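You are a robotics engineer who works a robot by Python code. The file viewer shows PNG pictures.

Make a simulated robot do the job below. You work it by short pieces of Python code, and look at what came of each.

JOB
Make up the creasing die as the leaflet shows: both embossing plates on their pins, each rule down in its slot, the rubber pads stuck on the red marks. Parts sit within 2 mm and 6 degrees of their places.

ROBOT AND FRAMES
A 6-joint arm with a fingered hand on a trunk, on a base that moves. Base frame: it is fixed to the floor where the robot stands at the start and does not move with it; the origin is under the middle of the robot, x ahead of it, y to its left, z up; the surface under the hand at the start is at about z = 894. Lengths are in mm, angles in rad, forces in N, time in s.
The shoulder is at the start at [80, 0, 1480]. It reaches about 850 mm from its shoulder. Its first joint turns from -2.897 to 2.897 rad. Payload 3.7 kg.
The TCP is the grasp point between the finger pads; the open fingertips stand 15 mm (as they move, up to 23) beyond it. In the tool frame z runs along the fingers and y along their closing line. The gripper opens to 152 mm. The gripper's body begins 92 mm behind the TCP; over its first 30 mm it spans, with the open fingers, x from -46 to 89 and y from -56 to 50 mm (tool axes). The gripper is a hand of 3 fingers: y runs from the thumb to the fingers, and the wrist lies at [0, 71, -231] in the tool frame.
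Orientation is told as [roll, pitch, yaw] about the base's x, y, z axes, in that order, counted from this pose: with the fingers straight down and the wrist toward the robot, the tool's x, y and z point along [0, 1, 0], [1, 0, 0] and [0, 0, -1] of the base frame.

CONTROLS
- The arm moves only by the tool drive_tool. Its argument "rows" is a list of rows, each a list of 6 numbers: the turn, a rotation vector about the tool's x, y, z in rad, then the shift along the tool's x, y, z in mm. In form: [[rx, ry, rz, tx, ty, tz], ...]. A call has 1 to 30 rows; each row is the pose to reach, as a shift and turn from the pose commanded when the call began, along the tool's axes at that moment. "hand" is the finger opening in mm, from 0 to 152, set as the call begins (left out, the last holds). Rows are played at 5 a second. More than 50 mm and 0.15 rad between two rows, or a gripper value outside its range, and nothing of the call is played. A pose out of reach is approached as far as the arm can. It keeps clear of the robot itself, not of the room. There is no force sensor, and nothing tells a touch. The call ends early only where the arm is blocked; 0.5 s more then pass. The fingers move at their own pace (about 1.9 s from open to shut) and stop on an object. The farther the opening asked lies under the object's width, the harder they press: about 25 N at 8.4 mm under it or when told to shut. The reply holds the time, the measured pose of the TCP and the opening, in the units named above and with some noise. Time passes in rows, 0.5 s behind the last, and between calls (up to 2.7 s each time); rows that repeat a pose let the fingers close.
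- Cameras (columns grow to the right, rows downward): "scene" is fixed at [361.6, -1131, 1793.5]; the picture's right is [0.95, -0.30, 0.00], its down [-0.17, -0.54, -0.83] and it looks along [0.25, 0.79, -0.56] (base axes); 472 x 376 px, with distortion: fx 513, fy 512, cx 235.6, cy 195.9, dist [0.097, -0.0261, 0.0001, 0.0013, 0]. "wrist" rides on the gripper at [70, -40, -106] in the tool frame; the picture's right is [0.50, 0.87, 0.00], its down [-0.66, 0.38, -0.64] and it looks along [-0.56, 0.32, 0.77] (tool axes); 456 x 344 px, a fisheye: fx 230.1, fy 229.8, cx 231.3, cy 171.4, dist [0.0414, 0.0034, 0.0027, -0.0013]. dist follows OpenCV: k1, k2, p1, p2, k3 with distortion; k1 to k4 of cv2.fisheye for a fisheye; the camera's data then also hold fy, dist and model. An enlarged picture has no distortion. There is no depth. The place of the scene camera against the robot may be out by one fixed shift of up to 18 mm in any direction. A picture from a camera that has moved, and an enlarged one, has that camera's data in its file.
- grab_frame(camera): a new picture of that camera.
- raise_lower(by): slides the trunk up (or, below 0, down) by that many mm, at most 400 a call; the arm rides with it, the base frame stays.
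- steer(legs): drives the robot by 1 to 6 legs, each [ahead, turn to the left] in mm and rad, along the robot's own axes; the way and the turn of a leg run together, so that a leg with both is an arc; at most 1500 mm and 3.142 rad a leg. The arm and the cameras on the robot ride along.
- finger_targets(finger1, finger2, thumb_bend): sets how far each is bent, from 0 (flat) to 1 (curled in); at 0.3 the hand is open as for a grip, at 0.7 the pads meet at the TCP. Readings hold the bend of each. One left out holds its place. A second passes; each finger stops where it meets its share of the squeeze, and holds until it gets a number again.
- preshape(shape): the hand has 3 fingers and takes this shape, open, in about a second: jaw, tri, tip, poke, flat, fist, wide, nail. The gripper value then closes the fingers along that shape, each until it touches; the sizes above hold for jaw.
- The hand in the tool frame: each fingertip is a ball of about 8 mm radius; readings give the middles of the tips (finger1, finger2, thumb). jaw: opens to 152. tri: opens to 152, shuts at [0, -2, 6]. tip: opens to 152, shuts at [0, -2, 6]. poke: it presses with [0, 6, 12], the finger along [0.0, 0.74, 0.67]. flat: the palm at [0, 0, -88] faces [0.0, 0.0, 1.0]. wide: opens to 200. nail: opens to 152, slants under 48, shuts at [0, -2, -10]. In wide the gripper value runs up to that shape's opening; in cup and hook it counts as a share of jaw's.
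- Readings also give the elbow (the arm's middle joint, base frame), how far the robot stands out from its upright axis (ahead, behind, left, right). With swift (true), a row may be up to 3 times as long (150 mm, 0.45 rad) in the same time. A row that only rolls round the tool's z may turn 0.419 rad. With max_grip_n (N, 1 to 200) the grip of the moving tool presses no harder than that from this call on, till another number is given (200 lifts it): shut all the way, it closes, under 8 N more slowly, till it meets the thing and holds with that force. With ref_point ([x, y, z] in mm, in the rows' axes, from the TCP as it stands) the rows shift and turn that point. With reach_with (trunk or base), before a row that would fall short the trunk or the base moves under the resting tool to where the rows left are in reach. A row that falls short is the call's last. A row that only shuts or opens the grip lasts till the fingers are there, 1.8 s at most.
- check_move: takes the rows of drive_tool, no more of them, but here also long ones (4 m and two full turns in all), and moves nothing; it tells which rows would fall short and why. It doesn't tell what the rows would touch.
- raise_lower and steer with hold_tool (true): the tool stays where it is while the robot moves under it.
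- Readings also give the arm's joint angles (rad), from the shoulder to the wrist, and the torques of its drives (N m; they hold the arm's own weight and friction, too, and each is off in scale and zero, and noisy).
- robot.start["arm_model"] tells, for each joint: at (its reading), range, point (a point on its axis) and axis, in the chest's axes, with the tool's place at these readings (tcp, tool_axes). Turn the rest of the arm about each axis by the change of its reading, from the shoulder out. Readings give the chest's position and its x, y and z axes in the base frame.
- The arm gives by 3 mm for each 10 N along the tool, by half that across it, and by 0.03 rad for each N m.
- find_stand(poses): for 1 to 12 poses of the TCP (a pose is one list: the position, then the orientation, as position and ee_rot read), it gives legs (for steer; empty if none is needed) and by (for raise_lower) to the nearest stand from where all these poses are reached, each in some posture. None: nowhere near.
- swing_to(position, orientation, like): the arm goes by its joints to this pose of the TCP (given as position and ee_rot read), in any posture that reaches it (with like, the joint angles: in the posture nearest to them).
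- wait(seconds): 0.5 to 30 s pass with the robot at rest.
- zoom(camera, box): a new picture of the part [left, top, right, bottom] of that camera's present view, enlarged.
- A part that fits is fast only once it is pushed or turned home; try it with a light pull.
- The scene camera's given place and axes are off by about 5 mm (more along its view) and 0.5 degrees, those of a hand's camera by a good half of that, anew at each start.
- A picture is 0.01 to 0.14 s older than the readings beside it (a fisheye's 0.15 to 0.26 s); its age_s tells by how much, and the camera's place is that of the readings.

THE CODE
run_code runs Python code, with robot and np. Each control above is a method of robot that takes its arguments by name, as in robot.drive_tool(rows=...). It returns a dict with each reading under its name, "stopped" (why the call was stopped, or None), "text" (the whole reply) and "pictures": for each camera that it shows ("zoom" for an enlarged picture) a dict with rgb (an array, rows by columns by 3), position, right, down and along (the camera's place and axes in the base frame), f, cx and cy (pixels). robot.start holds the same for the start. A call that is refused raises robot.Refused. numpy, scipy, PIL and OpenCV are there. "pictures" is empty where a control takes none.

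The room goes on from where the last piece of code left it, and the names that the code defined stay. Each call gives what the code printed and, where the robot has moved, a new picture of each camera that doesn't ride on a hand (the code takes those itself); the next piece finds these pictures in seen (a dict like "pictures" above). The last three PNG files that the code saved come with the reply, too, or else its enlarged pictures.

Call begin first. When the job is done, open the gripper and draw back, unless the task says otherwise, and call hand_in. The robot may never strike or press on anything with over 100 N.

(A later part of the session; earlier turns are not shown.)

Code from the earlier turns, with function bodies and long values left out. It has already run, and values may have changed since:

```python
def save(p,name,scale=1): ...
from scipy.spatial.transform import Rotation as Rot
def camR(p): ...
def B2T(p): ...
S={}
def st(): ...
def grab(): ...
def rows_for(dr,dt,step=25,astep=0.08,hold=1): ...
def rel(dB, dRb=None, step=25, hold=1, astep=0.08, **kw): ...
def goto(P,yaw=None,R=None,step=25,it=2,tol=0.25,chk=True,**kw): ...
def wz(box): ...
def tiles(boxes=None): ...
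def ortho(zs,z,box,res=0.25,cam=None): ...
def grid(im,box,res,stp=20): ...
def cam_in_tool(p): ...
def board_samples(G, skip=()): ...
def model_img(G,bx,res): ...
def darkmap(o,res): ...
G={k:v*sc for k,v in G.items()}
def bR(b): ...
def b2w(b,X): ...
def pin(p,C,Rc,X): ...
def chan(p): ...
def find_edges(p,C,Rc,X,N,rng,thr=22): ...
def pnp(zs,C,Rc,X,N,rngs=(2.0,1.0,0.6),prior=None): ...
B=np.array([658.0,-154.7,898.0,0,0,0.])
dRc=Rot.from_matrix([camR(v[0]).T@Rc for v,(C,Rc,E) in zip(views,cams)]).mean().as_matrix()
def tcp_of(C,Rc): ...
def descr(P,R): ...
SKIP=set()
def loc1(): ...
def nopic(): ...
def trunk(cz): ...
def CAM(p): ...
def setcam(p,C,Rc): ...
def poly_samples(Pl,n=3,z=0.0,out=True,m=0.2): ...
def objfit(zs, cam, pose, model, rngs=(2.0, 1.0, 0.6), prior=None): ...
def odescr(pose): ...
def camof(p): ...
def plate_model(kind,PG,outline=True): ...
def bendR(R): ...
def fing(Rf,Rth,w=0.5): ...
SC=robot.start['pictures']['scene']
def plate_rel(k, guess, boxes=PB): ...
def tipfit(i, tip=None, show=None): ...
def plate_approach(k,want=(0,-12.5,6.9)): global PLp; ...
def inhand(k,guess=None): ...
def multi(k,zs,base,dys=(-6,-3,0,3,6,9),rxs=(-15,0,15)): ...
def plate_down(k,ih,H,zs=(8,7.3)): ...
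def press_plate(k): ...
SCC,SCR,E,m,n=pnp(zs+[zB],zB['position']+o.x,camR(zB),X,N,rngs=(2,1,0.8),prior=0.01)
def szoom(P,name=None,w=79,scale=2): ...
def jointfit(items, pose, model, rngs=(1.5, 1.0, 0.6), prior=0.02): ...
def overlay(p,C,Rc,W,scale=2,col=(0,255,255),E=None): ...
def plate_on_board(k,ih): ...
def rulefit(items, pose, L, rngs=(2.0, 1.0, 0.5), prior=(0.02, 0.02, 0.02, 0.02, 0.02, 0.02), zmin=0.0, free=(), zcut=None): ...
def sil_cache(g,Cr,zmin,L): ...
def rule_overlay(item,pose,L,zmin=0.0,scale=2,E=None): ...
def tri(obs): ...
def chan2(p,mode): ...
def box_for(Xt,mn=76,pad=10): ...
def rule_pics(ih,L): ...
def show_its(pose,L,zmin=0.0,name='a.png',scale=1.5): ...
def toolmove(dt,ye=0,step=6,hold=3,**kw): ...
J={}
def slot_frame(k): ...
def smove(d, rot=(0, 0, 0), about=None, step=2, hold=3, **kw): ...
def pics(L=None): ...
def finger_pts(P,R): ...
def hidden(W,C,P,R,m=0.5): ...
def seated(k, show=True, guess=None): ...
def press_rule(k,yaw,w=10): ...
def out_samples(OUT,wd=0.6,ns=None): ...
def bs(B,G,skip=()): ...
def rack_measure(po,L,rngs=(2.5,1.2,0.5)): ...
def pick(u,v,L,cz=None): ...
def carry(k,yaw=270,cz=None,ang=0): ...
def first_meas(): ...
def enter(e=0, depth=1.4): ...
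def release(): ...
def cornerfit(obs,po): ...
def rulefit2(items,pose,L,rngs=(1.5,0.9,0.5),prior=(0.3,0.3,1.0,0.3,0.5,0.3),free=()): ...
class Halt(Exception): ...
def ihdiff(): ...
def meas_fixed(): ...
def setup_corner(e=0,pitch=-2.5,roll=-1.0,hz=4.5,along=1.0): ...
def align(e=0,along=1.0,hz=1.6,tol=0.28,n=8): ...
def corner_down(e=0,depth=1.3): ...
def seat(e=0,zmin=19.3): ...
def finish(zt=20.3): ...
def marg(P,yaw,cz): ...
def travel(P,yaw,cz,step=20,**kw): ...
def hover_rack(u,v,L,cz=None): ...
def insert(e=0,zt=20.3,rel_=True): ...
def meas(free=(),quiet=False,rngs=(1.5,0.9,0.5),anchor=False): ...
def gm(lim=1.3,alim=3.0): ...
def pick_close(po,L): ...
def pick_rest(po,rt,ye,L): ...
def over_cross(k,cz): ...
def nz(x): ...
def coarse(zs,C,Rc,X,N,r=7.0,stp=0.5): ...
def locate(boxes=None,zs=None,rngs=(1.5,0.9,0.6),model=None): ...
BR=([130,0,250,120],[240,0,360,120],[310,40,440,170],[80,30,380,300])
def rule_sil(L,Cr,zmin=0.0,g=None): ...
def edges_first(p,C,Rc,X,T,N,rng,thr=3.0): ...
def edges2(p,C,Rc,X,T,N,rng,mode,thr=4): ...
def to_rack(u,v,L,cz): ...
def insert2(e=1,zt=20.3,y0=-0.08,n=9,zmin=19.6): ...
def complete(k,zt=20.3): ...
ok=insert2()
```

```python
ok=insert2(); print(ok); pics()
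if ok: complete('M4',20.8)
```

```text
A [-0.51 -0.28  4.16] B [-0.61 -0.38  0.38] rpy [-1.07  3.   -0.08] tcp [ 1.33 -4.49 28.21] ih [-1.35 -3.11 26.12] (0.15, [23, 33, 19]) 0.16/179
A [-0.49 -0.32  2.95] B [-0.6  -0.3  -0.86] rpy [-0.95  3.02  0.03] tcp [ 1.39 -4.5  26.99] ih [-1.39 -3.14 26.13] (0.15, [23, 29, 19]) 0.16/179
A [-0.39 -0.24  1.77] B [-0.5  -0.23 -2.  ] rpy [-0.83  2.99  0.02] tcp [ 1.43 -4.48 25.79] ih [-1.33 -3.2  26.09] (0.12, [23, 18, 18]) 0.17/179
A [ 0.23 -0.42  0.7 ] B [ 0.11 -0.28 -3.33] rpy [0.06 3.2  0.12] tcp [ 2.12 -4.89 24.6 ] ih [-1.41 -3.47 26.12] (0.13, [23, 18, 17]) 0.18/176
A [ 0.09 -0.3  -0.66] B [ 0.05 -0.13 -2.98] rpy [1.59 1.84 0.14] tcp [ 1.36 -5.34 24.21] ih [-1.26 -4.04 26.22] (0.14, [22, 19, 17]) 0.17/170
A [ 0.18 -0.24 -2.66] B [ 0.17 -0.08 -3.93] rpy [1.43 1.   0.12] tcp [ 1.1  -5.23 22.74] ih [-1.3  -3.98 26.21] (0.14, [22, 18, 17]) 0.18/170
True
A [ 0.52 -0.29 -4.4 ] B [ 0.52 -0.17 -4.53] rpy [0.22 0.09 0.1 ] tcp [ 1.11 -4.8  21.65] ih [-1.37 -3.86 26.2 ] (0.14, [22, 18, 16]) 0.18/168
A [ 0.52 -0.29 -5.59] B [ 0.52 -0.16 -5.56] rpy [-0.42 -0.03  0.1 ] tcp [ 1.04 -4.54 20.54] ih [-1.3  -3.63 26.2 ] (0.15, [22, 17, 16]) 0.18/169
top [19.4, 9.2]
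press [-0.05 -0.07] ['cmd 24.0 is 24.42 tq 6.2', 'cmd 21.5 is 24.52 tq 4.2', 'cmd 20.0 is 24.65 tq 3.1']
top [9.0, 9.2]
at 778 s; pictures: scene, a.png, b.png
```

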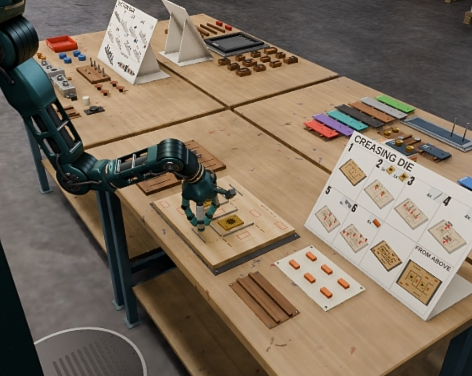

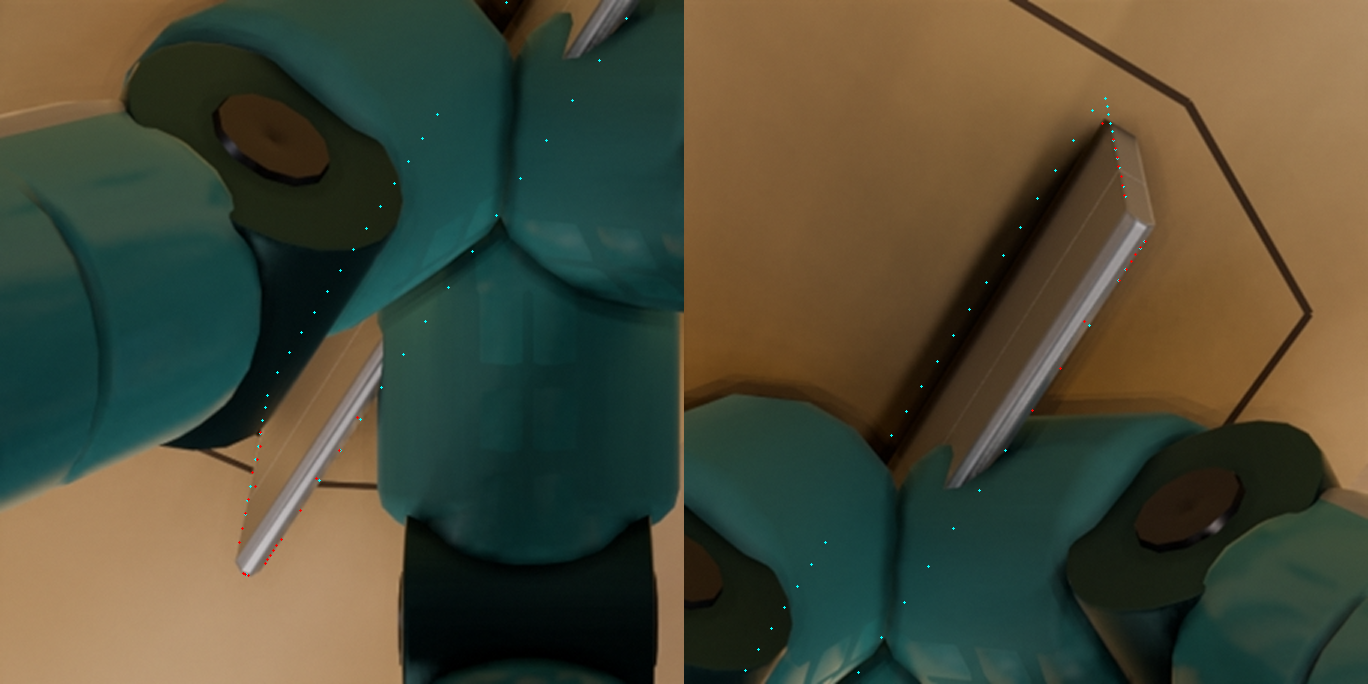

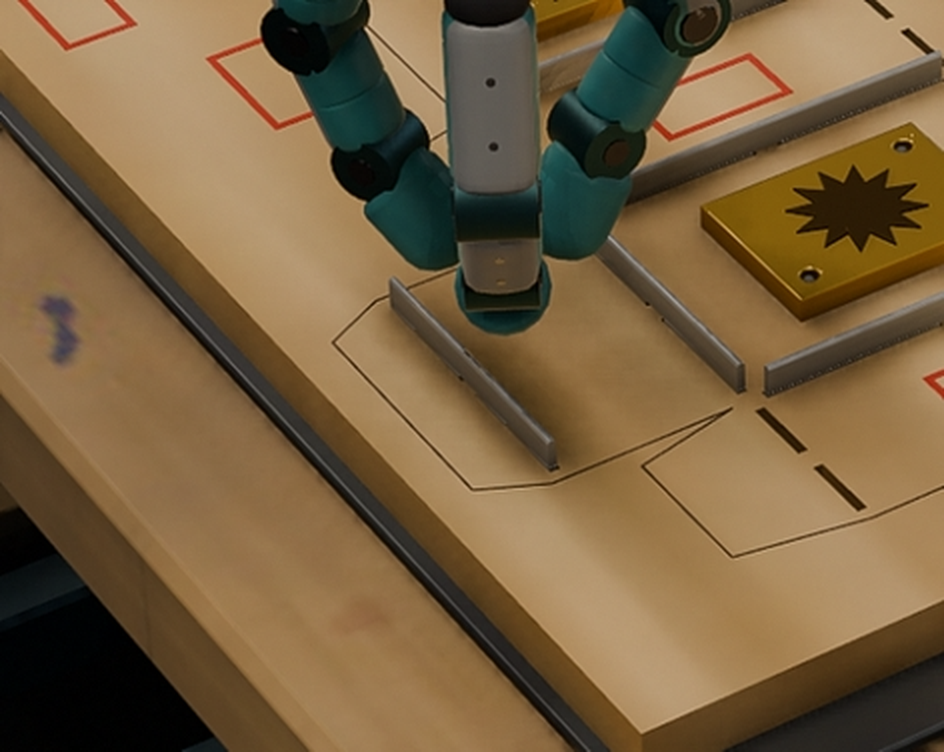

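```python
rel([0,0,950-B2T(S['P'])[2]],step=12)
travel([640,-40,950],230,S['r']['chest position'][2],step=25)
po,rt,ye=hover_rack(595.3,158,42,1479); show_its(po,42)
```

```text
T [596.32 154.08 945.8 ] rp [-0.004, 0.003] yawT 270.33 q [-0.11  0.17  1.64  0.7  -1.69  1.81] cz 1478.0 w 16.8 t 786.8
rule [596.16 157.49 885.4   -0.    -0.     0.06] (0.058, [32]) top in tool [-0.44 -4.87 36.62] yaw err -0.33
rule [596.16 157.52 885.4   -0.    -0.     0.07] (0.045, [32]) top in tool [-0.44 -4.9  36.62] yaw err -0.31
at 787 s; pictures: scene, a.png
```

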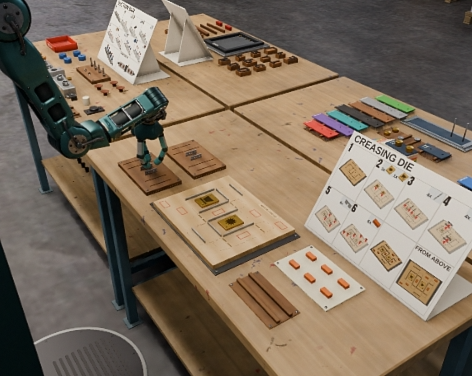

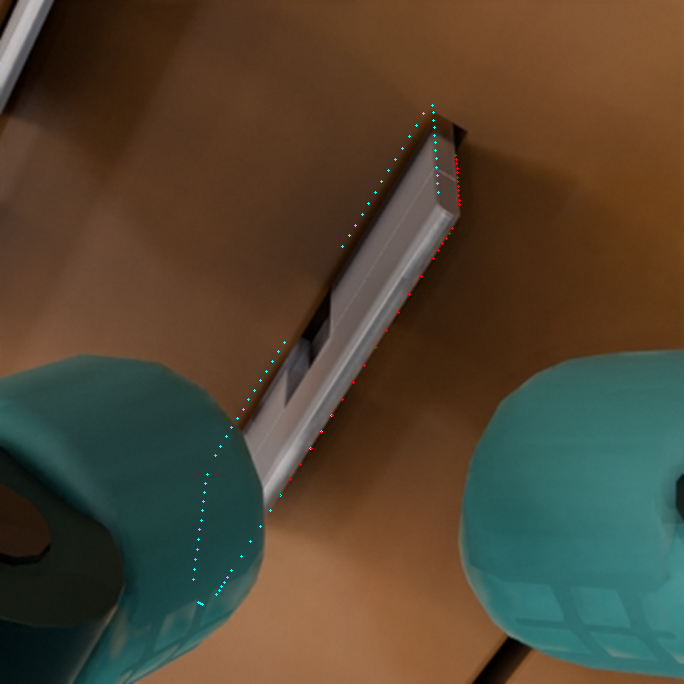

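```python
pick_rest(po,rt,ye,42)
```

```text
rule [594.83 158.43 886.04  -0.    -0.    -0.41] (0.158, [55]) top in tool [-0.27 -2.47 18.17] yaw err -0.71
rule [595.05 157.4  885.24   0.    -0.    -0.53] (0.087, [27]) top in tool [-0.91 -2.32  3.88] yaw err -0.77
[[6.3, 4.4, 4.8], [-6.5, 2.9, 5.2], [0.0, -10.0, 7.1]] 1.0
held [596.18 158.06 904.2   -3.81   0.05  -0.12] (0.09, [38]) [-0.55 -3.07 25.27]
at 794 s; pictures: scene, a.png, b.png
```

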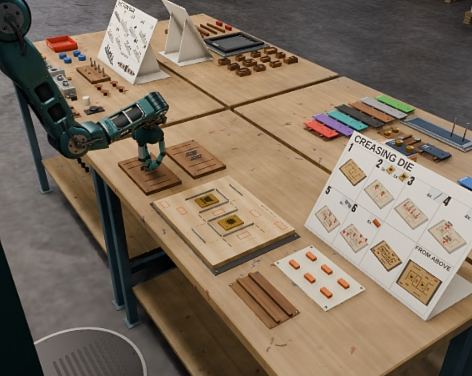

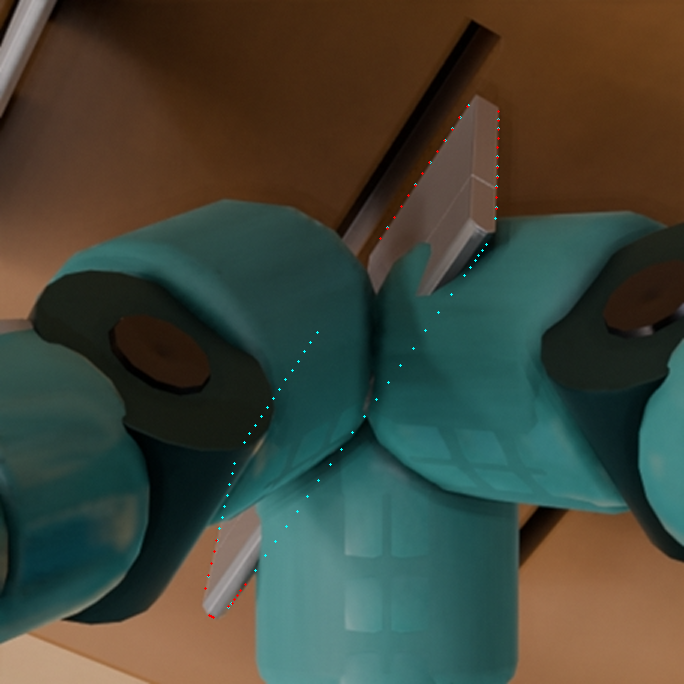

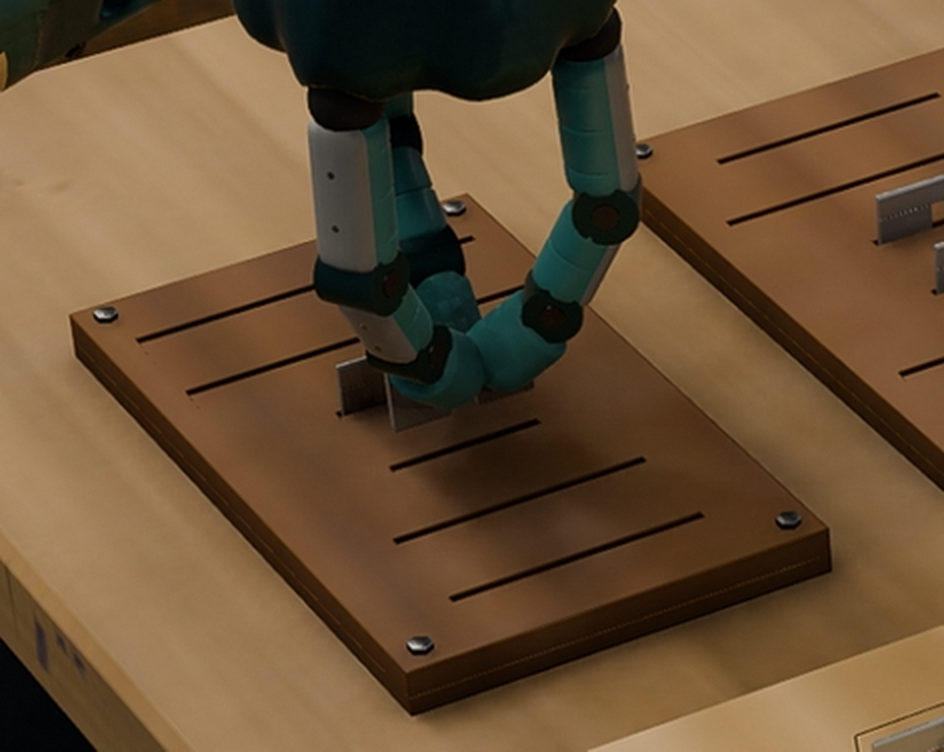

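```python
over_cross('S1',1460); first_meas(); setup_corner(e=1,pitch=4.0,along=0.7); print(align(e=1,along=0.7)); pics()
```

```text
T [ 708.3  -155.16  937.2 ] rp [-0.001, -0.005] yawT 179.86 q [ 0.47  0.44  1.26  0.33 -1.09  2.62] cz 1462.7 w 1.9 t 804.6
A [ 0.45 -2.5  13.57] B [ 0.44 -2.93 14.04] rpy [-3.02 -0.64 -0.59] tcp [ 1.06 -5.8  39.2 ] ih [-0.55 -3.2  25.39] (0.18, [39, 18]) 0.21/407
A [ 0.45 -2.5  13.57] B [ 0.44 -2.94 14.07] rpy [-2.99 -0.68 -0.59] tcp [ 1.06 -5.8  39.22] ih [-0.55 -3.19 25.39] (0.17, [39, 18]) 0.22/404
A [-1.1  -0.47  7.  ] B [-1.21 -0.45  4.  ] rpy [-1.28  4.1   0.04] tcp [ 1.39 -4.44 30.64] ih [-0.44 -3.18 25.39] (0.15, [38, 12]) 0.23/339
A [-1.19 -0.6   5.18] B [-1.31 -0.36  2.1 ] rpy [-1.09  4.22  0.33] tcp [ 1.42 -4.49 28.81] ih [-0.56 -3.21 25.42] (0.13, [38, 11]) 0.25/337
A [-0.82 -0.33  4.88] B [-0.93 -0.07  1.94] rpy [-1.22  4.02  0.36] tcp [ 1.69 -4.19 28.48] ih [-0.45 -3.21 25.31] (0.21, [38, 12]) 0.24/330
True
at 810 s; pictures: scene, a.png, b.png
```

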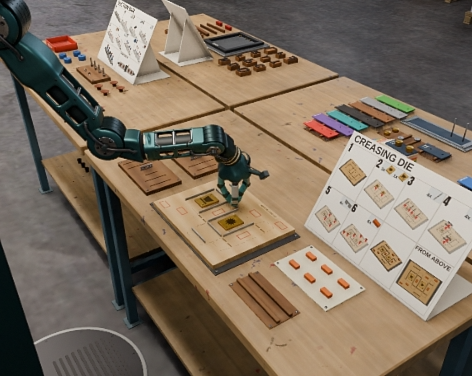

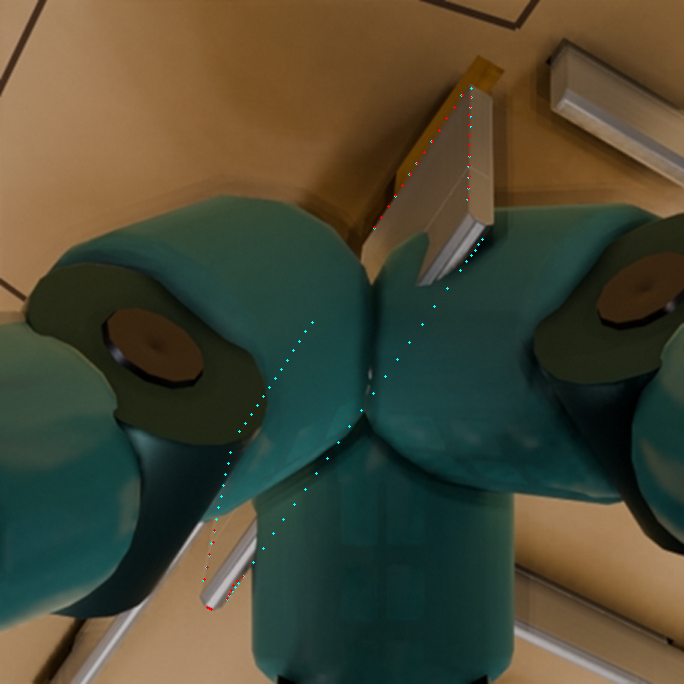

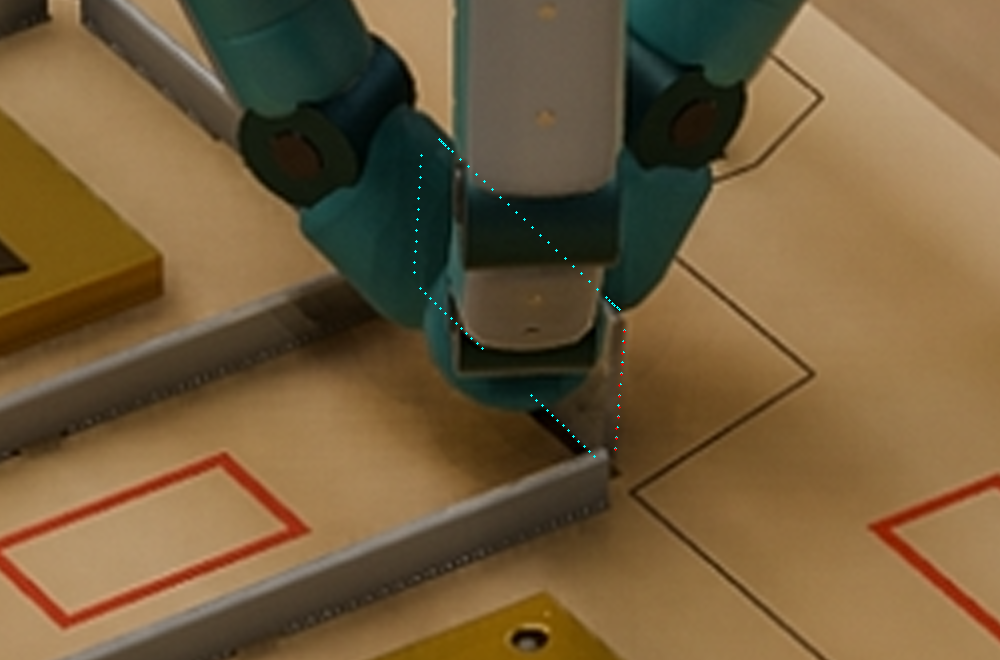

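```python
ok=insert2(); print(ok); pics()
if ok: complete('S1',20.8)
```

```text
A [-0.8  -0.25  3.7 ] B [-0.91 -0.04  0.74] rpy [-1.17  4.04  0.3 ] tcp [ 1.79 -4.16 27.33] ih [-0.52 -3.22 25.35] (0.15, [38, 12]) 0.25/317
A [-0.61 -0.66  2.28] B [-0.68 -0.14  0.01] rpy [-2.24  3.1   0.72] tcp [ 1.83 -4.11 26.19] ih [-0.37 -2.91 25.27] (0.35, [38, 11]) 0.26/319
A [-0.66  0.22  1.44] B [-0.77  0.16 -1.52] rpy [-0.63  4.05 -0.07] tcp [ 1.9  -4.04 25.05] ih [-0.5  -3.43 25.34] (0.21, [25, 8]) 0.25/314
A [-0.7   0.13  1.48] B [-0.83  0.09 -1.67] rpy [-0.71  4.3  -0.05] tcp [ 1.86 -4.08 24.98] ih [-0.51 -3.41 25.33] (0.27, [24, 10]) 0.26/311
A [-0.79  0.25 -0.09] B [-0.89  0.17 -2.96] rpy [-0.97  3.93 -0.1 ] tcp [ 1.56 -3.95 23.6 ] ih [-0.3  -3.36 25.35] (0.16, [23, 6]) 0.26/299
A [-0.33  0.57 -0.27] B [-0.44  0.34 -3.26] rpy [ 0.11  4.07 -0.3 ] tcp [ 2.17 -4.06 22.96] ih [-0.42 -3.75 24.98] (0.29, [24, 6]) 0.28/300
A [ 0.25 -0.43 -1.94] B [ 0.15 -0.24 -4.81] rpy [-1.37  3.92  0.28] tcp [ 2.98 -4.45 21.74] ih [-0.67 -3.32 25.37] (0.14, [22, 6]) 0.25/301
A [ 0.47  0.45 -3.11] B [ 0.41  0.24 -5.26] rpy [-0.34  2.93 -0.27] tcp [ 2.65 -4.06 20.68] ih [-0.62 -3.41 25.11] (0.26, [23, 5]) 0.27/307
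True
A [ 0.67  0.18 -3.42] B [ 0.65  0.17 -4.71] rpy [-0.47  1.76 -0.  ] tcp [ 2.44 -4.14 20.68] ih [-0.7  -3.39 24.94] (0.4, [23, 4]) 0.24/315
A [ 0.77  0.21 -4.29] B [ 0.76  0.21 -4.79] rpy [-0.15  0.67  0.01] tcp [ 2.08 -4.24 20.21] ih [-0.69 -3.42 24.94] (0.27, [23, 4]) 0.24/325
top [4.5, 8.6]
press [ 0.97 -0.12] ['cmd 24.0 is 25.08 tq 7.2', 'cmd 21.5 is 24.51 tq 5.9', 'cmd 20.0 is 24.43 tq 4.6']
top [8.9, 8.9]
at 833 s; pictures: scene, a.png, b.png
```

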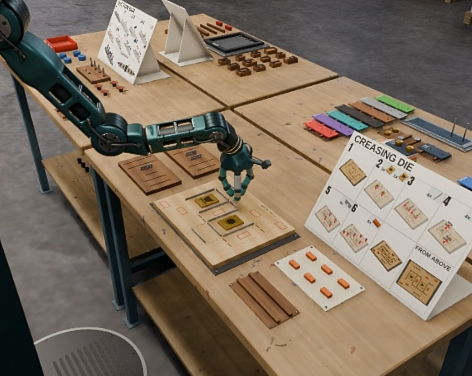

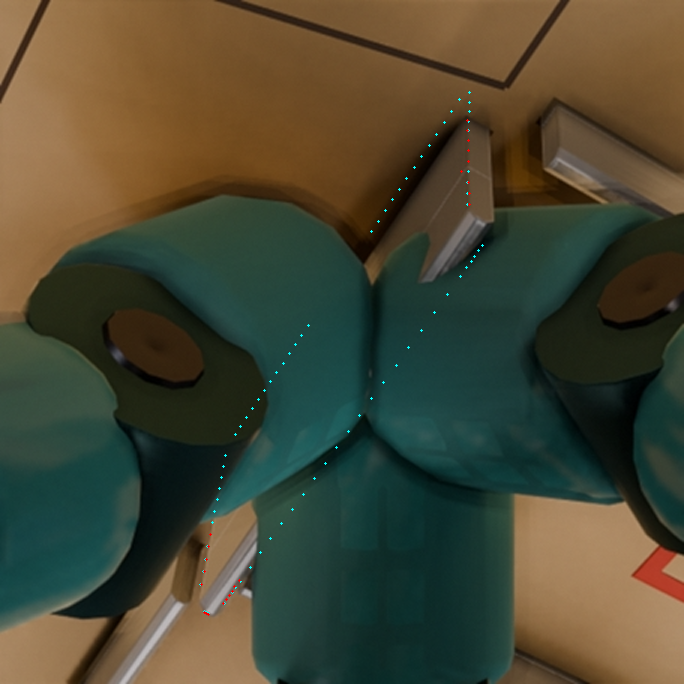

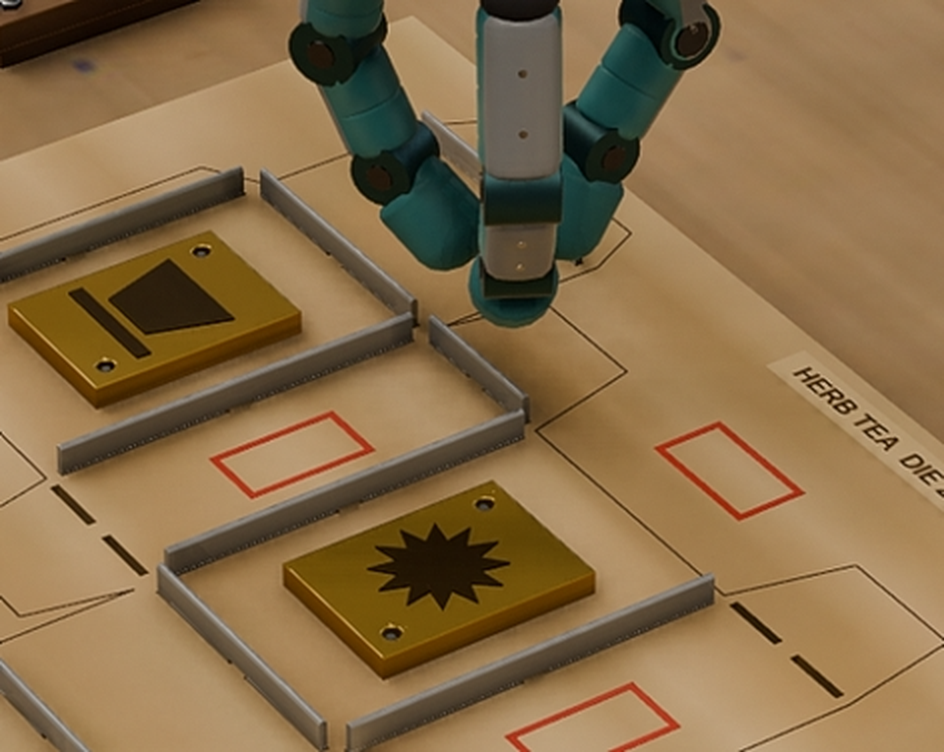

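```python
to_rack(595.3,192,42,1462)
import shutil; shutil.copy('a.png','c.png')
over_cross('S2',1462); first_meas(); setup_corner(e=1,pitch=4.0,along=0.7); print(align(e=1,along=0.7)); pics()
```

```text
T [595.83 188.33 946.4 ] rp [0.004, 0.005] yawT 270.22 q [-0.2   0.18  1.68  0.69 -1.66  1.92] cz 1462.0 w 17.1 t 840.0
rule [595.59 191.44 885.4    0.     0.    -0.04] (0.063, [33]) top in tool [-0.35 -3.64 39.09] yaw err -0.31
rule [595.59 191.51 885.4   -0.    -0.    -0.04] (0.045, [33]) top in tool [-0.35 -3.71 39.09] yaw err -0.31
rule [596.79 192.36 885.04   0.     0.    -0.48] (0.131, [54]) top in tool [ 0.23 -3.02 16.38] yaw err -0.65
rule [594.59 192.24 884.66   0.     0.    -0.49] (0.057, [30]) top in tool [-1.68 -2.71  4.19] yaw err -0.74
rule [596.72 192.31 886.22   0.     0.    -0.46] (0.072, [31]) top in tool [-0.07 -3.    3.11] yaw err -0.76
[[6.2, 2.7, 5.1], [-5.8, 3.0, 5.3], [0.3, -9.9, 6.5]] 2.1
held [597.35 192.59 903.84  -3.34   0.12   0.08] (0.07, [38]) [ 0.13 -3.22 24.52]
T [ 599.11 -153.37  938.6 ] rp [-0.001, -0.004] yawT 179.75 q [ 0.61  0.15  1.71  0.39 -1.27  2.54] cz 1462.0 w 2.8 t 857.5
A [ 0.16 -2.2  15.31] B [ 0.15 -2.4  16.25] rpy [-2.89 -1.29 -0.27] tcp [-0.2  -5.29 40.2 ] ih [ 0.46 -3.16 24.4 ] (0.24, [38, 21]) 0.18/276
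A [ 0.15 -2.19 15.21] B [ 0.13 -2.4  16.3 ] rpy [-2.77 -1.48 -0.29] tcp [-0.22 -5.29 40.18] ih [ 0.46 -3.16 24.4 ] (0.22, [37, 21]) 0.18/274
A [0.4  0.51 6.87] B [0.3  0.77 4.14] rpy [-0.97  3.72  0.36] tcp [ 2.04 -3.24 29.59] ih [ 0.62 -3.24 24.23] (0.14, [36, 14]) 0.21/209
A [-1.14 -0.95  4.56] B [-1.27 -0.75  1.4 ] rpy [-1.19  4.32  0.28] tcp [ 0.6  -4.69 27.12] ih [ 0.53 -3.2  24.3 ] (0.15, [35, 12]) 0.19/201
A [-0.4  -0.1   4.39] B [-0.51  0.14  1.49] rpy [-1.07  3.96  0.33] tcp [ 1.31 -3.83 27.08] ih [ 0.58 -3.19 24.29] (0.19, [36, 12]) 0.19/196
True
at 863 s; pictures: scene, c.png, a.png, b.png
```

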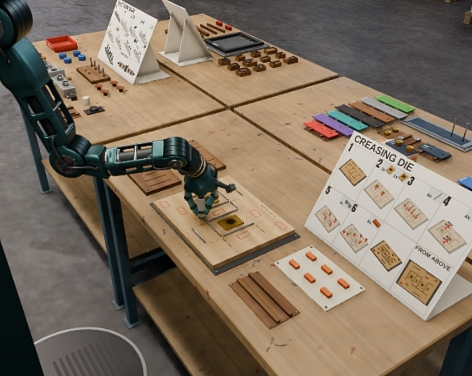

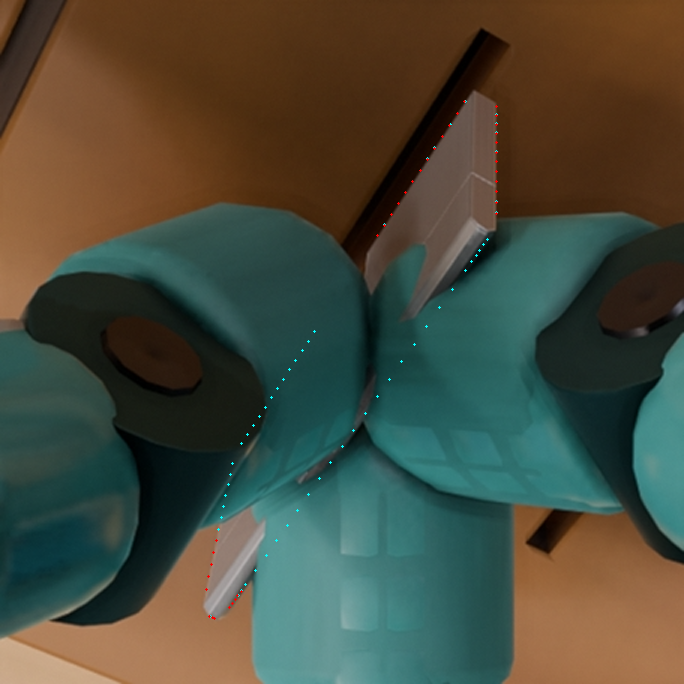

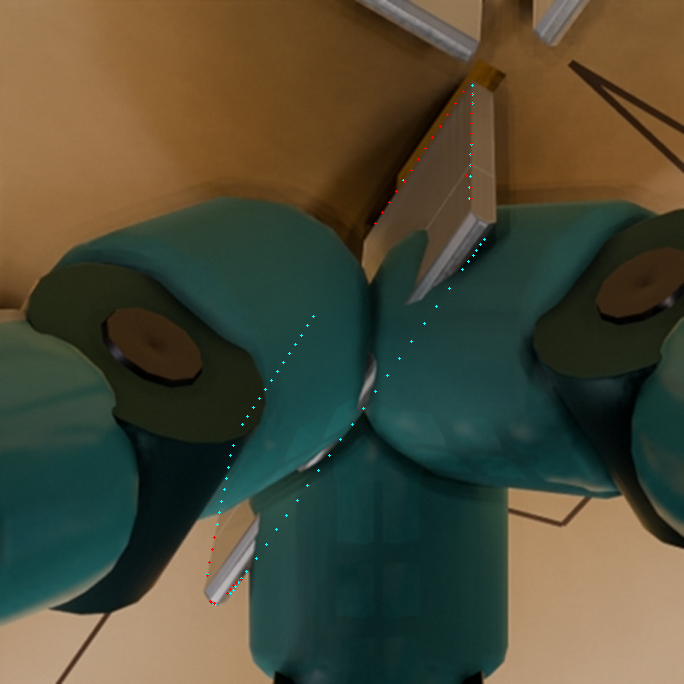

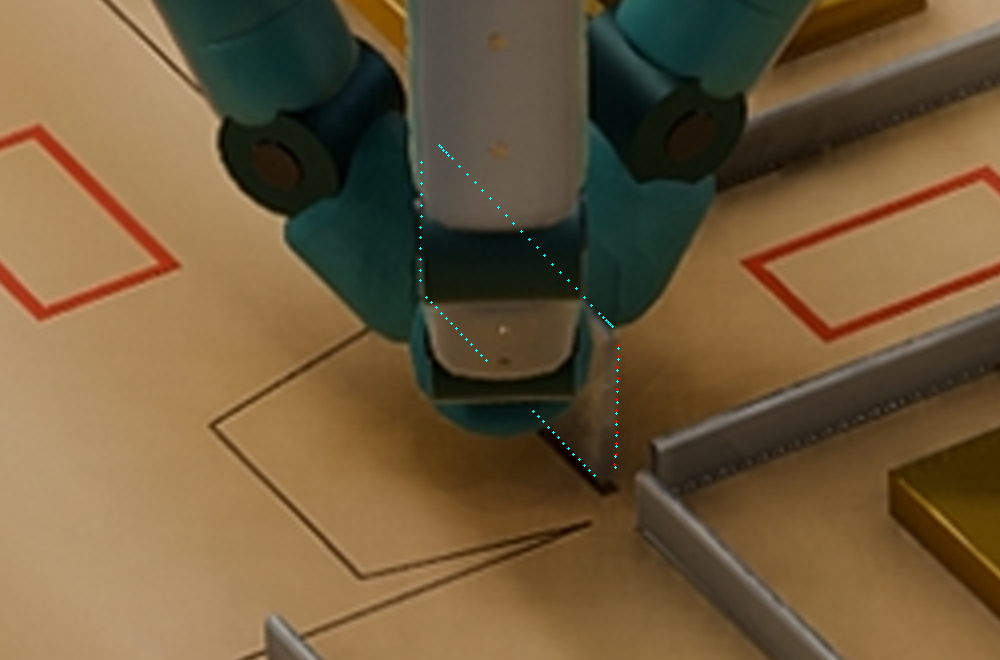

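```python
ok=insert2(zmin=19.0); print(ok); pics()
if ok: complete('S2',20.0)
```

```text
A [-0.16 -0.27  3.2 ] B [-0.24 -0.01  0.67] rpy [-1.9   3.44  0.36] tcp [ 1.33 -3.83 25.92] ih [ 0.79 -3.04 24.11] (0.41, [36, 12]) 0.19/194
A [-0.36 -0.13  2.27] B [-0.49  0.09 -1.01] rpy [-1.2   4.47  0.31] tcp [ 1.4  -3.83 24.78] ih [ 0.52 -3.15 24.31] (0.18, [30, 11]) 0.17/187
A [-0.73  0.15  2.03] B [-0.83  0.22 -0.8 ] rpy [-1.71  3.86  0.09] tcp [ 0.77 -3.53 24.69] ih [ 0.76 -3.07 24.2 ] (0.22, [30, 6]) 0.18/191
A [-0.69  0.16  0.95] B [-0.8   0.22 -2.02] rpy [-1.15  4.05  0.08] tcp [ 0.92 -3.65 23.63] ih [ 0.66 -3.18 24.31] (0.21, [22, 10]) 0.20/187
A [0.69 0.22 0.08] B [ 0.58  0.23 -2.94] rpy [-1.17  4.12  0.01] tcp [ 2.41 -3.59 22.62] ih [ 0.57 -3.17 24.2 ] (0.16, [21, 9]) 0.19/181
A [-0.38 -0.87 -2.71] B [-0.45  0.44 -4.66] rpy [-2.67  2.65  1.79] tcp [ 2.04 -3.76 21.48] ih [-0.48 -2.79 25.37] (0.38, [20, 9]) 0.19/177
True
A [-0.19  0.14 -3.31] B [-0.21  0.23 -4.61] rpy [-0.02  1.77  0.13] tcp [ 0.65 -4.04 20.21] ih [ 0.64 -3.15 24.33] (0.18, [19, 7]) 0.19/180
A [-0.09  0.08 -4.88] B [-0.09  0.18 -5.27] rpy [-0.27  0.54  0.13] tcp [ 0.26 -3.98 19.14] ih [ 0.6  -3.03 24.38] (0.14, [19, 7]) 0.18/184
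top [2.3, 8.9]
Traceback (most recent call last):
  File "code116", line 2, in <module>
    if ok: complete('S2',20.0)
           ~~~~~~~~^^^^^^^^^^^
  File "code104", line 20, in complete
    release(); press_rule(k,180); SKIP.add(k); szoom([B[0]+G[k+'u'],B[1]+G[k+'v'],B[2]],'b.png')
               ~~~~~~~~~~^^^^^^^
  File "code62", line 4, in press_rule
    d=locate(BR); dr=Rot.from_matrix(R@S['vR'].T).as_rotvec(); rel(tgt-d[:3],B2T(dr),step=5,hold=3); d=locate(BR)
  File "code91", line 18, in locate
    if m>0.3 or n<120 or np.linalg.norm(C-C0)>7 or da>0.9: raise Halt('board fit poor %s %s %s %s'%(m,n,C-C0,da))
                                                           ^^^^^^^^^^^^^^^^^^^^^^^^^^^^^^^^^^^^^^^^^^^^^^^^^^^^^^
Halt: board fit poor 0.3140904968773023 124 [ 2.    7.52 -1.27] 3.3830763233836714
at 878 s; pictures: scene, a.png, b.png
```

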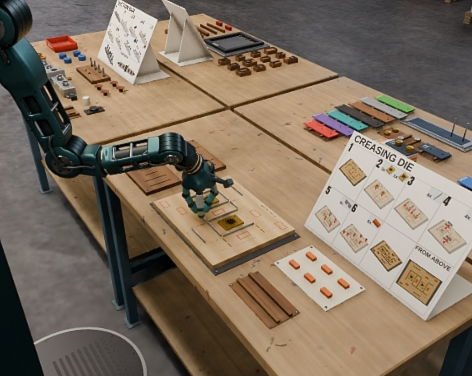

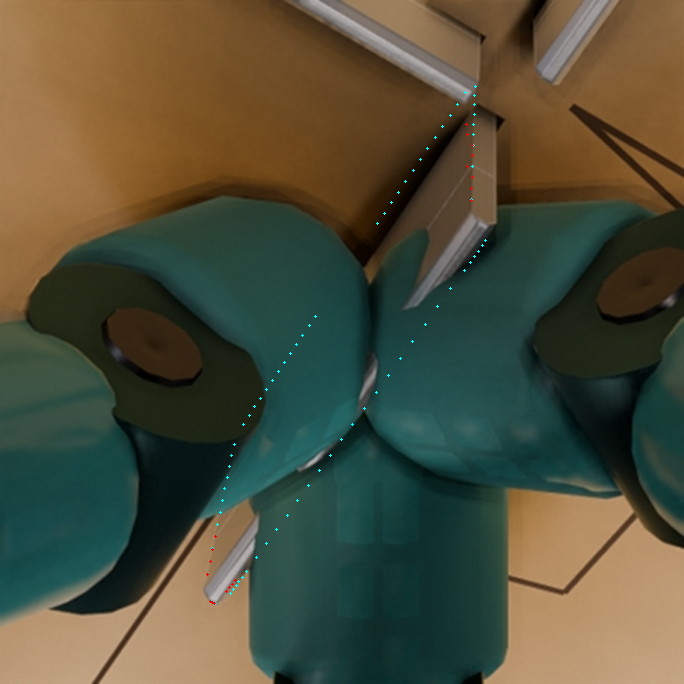

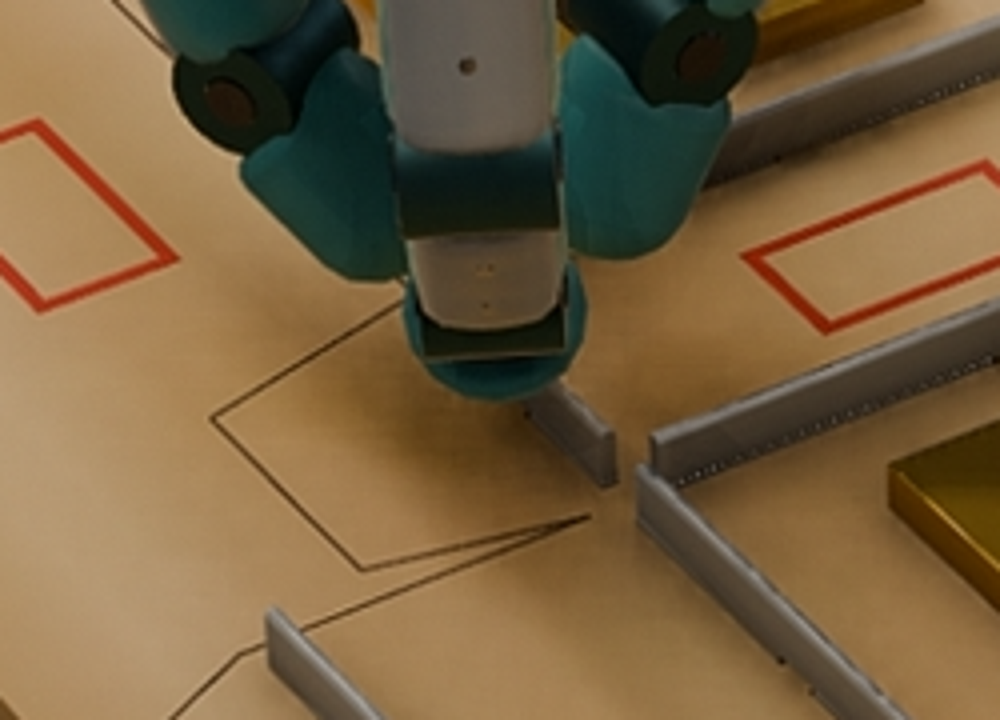

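```python
SKIP.add('S2')
print(BR); st()
try: print(locate(BR),S['fit'])
except Halt as e: print(e)
save(grab('wrist') if False else robot.grab_frame(camera='wrist')['pictures']['wrist'],'a.png',2)
```

```text
([130, 0, 250, 120], [240, 0, 360, 120], [310, 40, 440, 170], [80, 30, 380, 300])
T [ 600.96 -153.82  933.  ] rp [-0.033, 0.047] yawT 180.26 q [ 0.65  0.13  1.69  0.47 -1.23  2.49] cz 1462.7 w 8.0 t 877.5
board fit poor 0.3321806227702674 121 [ 2.08  7.58 -1.15] 3.420786981089123
at 878 s; pictures: a.png
```

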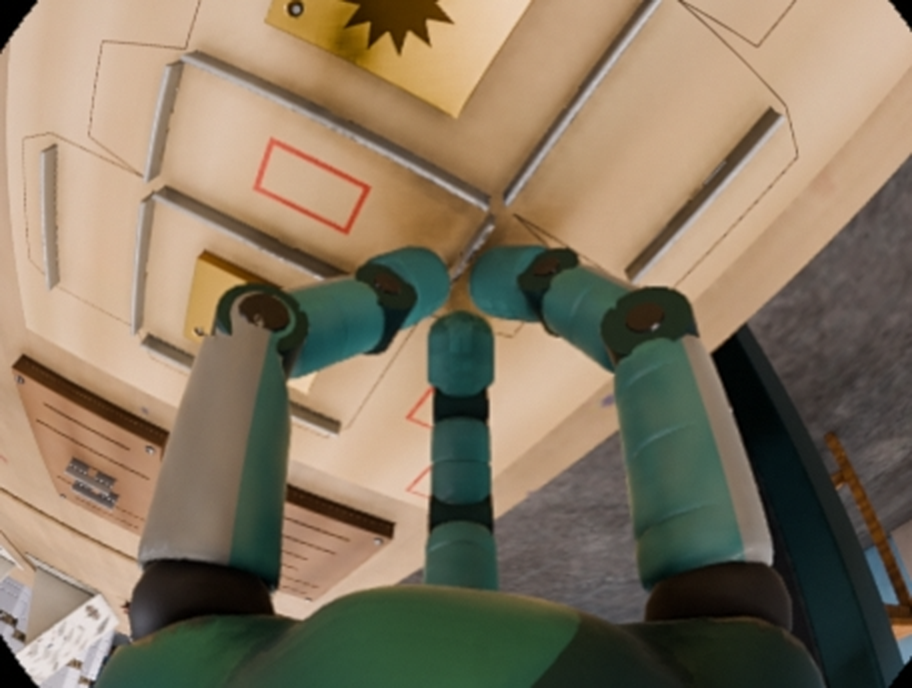

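```python
def locate(boxes=None,zs=None,rngs=(1.5,0.9,0.6),model=None,nmin=100):
    if zs is None: zs=tiles(BR if boxes is None else boxes)
    X,N=bs(B,G,SKIP) if model is None else model; C0=np.array(zs[0]['position']); R0_=camR(zs[0])@dRc
    out=[]
    for C1 in (C0+J['off'],coarse(zs[-1:],C0+[0,0,-0.5],R0_,X,N),coarse(zs[:-1],C0+[0,0,-0.5],R0_,X,N)):
        try:
            C,Rc,E,m,n=pnp(zs,C1,R0_,X,N,rngs=(1.6,1.2),prior=np.array([.1,.1,.5,3,3,3]))
            C,Rc,E,m,n=pnp(zs,C,Rc,X,N,rngs=tuple(rngs[1:]))
        except Exception as ex: continue
        da=np.degrees(np.linalg.norm(Rot.from_matrix(R0_.T@Rc).as_rotvec()))
        out.append((n*(m<0.3 and np.linalg.norm(C-C0)<7 and da<0.9),m,n,da,C,Rc))
    sc,m,n,da,C,Rc=max(out,key=lambda o:o[0])
    if sc<nmin: raise Halt('board fit poor %s'%[(o[1:4],o[4]-C0) for o in out])
    J['off']=C-C0
    S['zs']=zs; S['C']=C; S['Rc']=Rc; S['fit']=(round(m,3),n); S['vP'],S['vR']=tcp_of(C,Rc); S['alts']=[(round(o[1],2),o[2],round(o[3],2)) for o in out]
    return descr(S['vP'],S['vR'])
print(locate(BR),S['fit'],S['alts'],J['off'])
def complete(k,zt=20.3):
    finish(zt); pics()
    if J['ends'][:,2].max()<-2.5:
        release(); SKIP.add(k); press_rule(k,180); szoom([B[0]+G[k+'u'],B[1]+G[k+'v'],B[2]],'b.png')
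press_rule('S2',180); szoom([B[0]+G['S2u'],B[1]+G['S2v'],B[2]],'b.png')
```

```text
[ 599.2  -154.19  927.13   -2.24    2.64  180.19] (np.float64(0.182), 209) [(np.float64(0.18), 209, np.float64(0.13)), (np.float64(0.2), 127, np.float64(2.46)), (np.float64(0.18), 188, np.float64(0.15))] [-0.77  0.28 -6.78]
press [ 0.02 -0.89] ['cmd 24.0 is 24.75 tq 6.8', 'cmd 21.5 is 23.95 tq 5.5', 'cmd 20.0 is 24.34 tq 3.8']
top [17.7, 9.1]
at 885 s; pictures: scene, b.png
```

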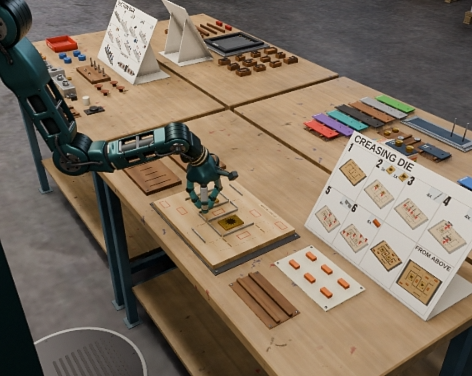

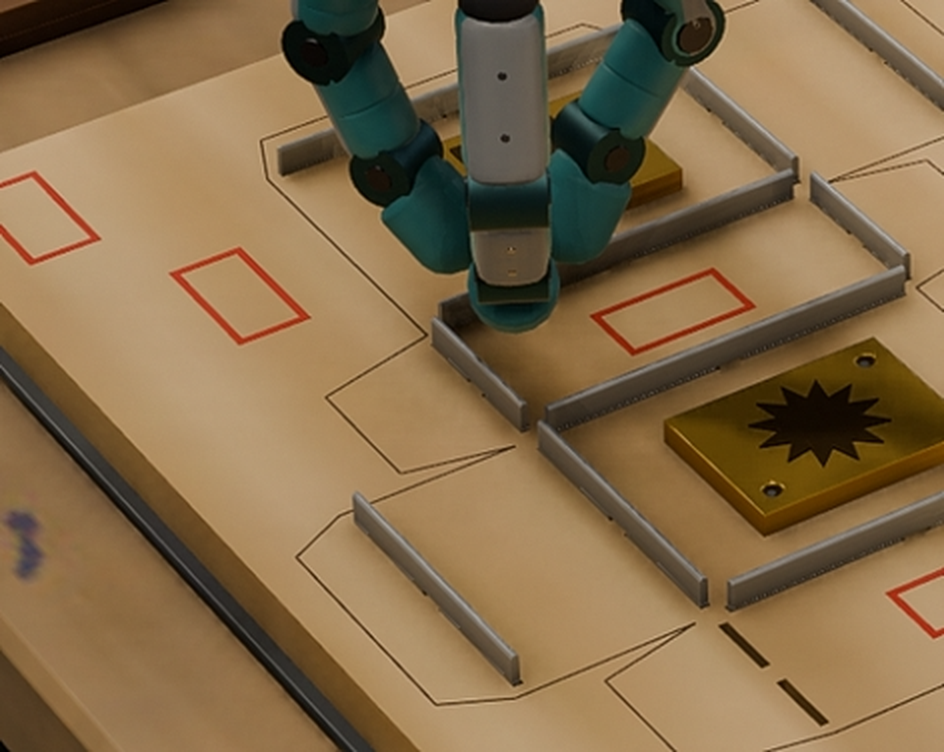

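```python
q=setcam(SC,SCC,SCR)
z=robot.zoom(camera='scene',box=[260,110,472,330])['pictures']['zoom']; save(z,'a.png',2.5); print(z['rgb'].shape)
z2=robot.zoom(camera='scene',box=[268,238,372,318])['pictures']['zoom']; save(z2,'b.png',2.5); print(z2['rgb'].shape)
```

```text
(376, 472, 3)
(376, 472, 3)
at 885 s; pictures: a.png, b.png
```

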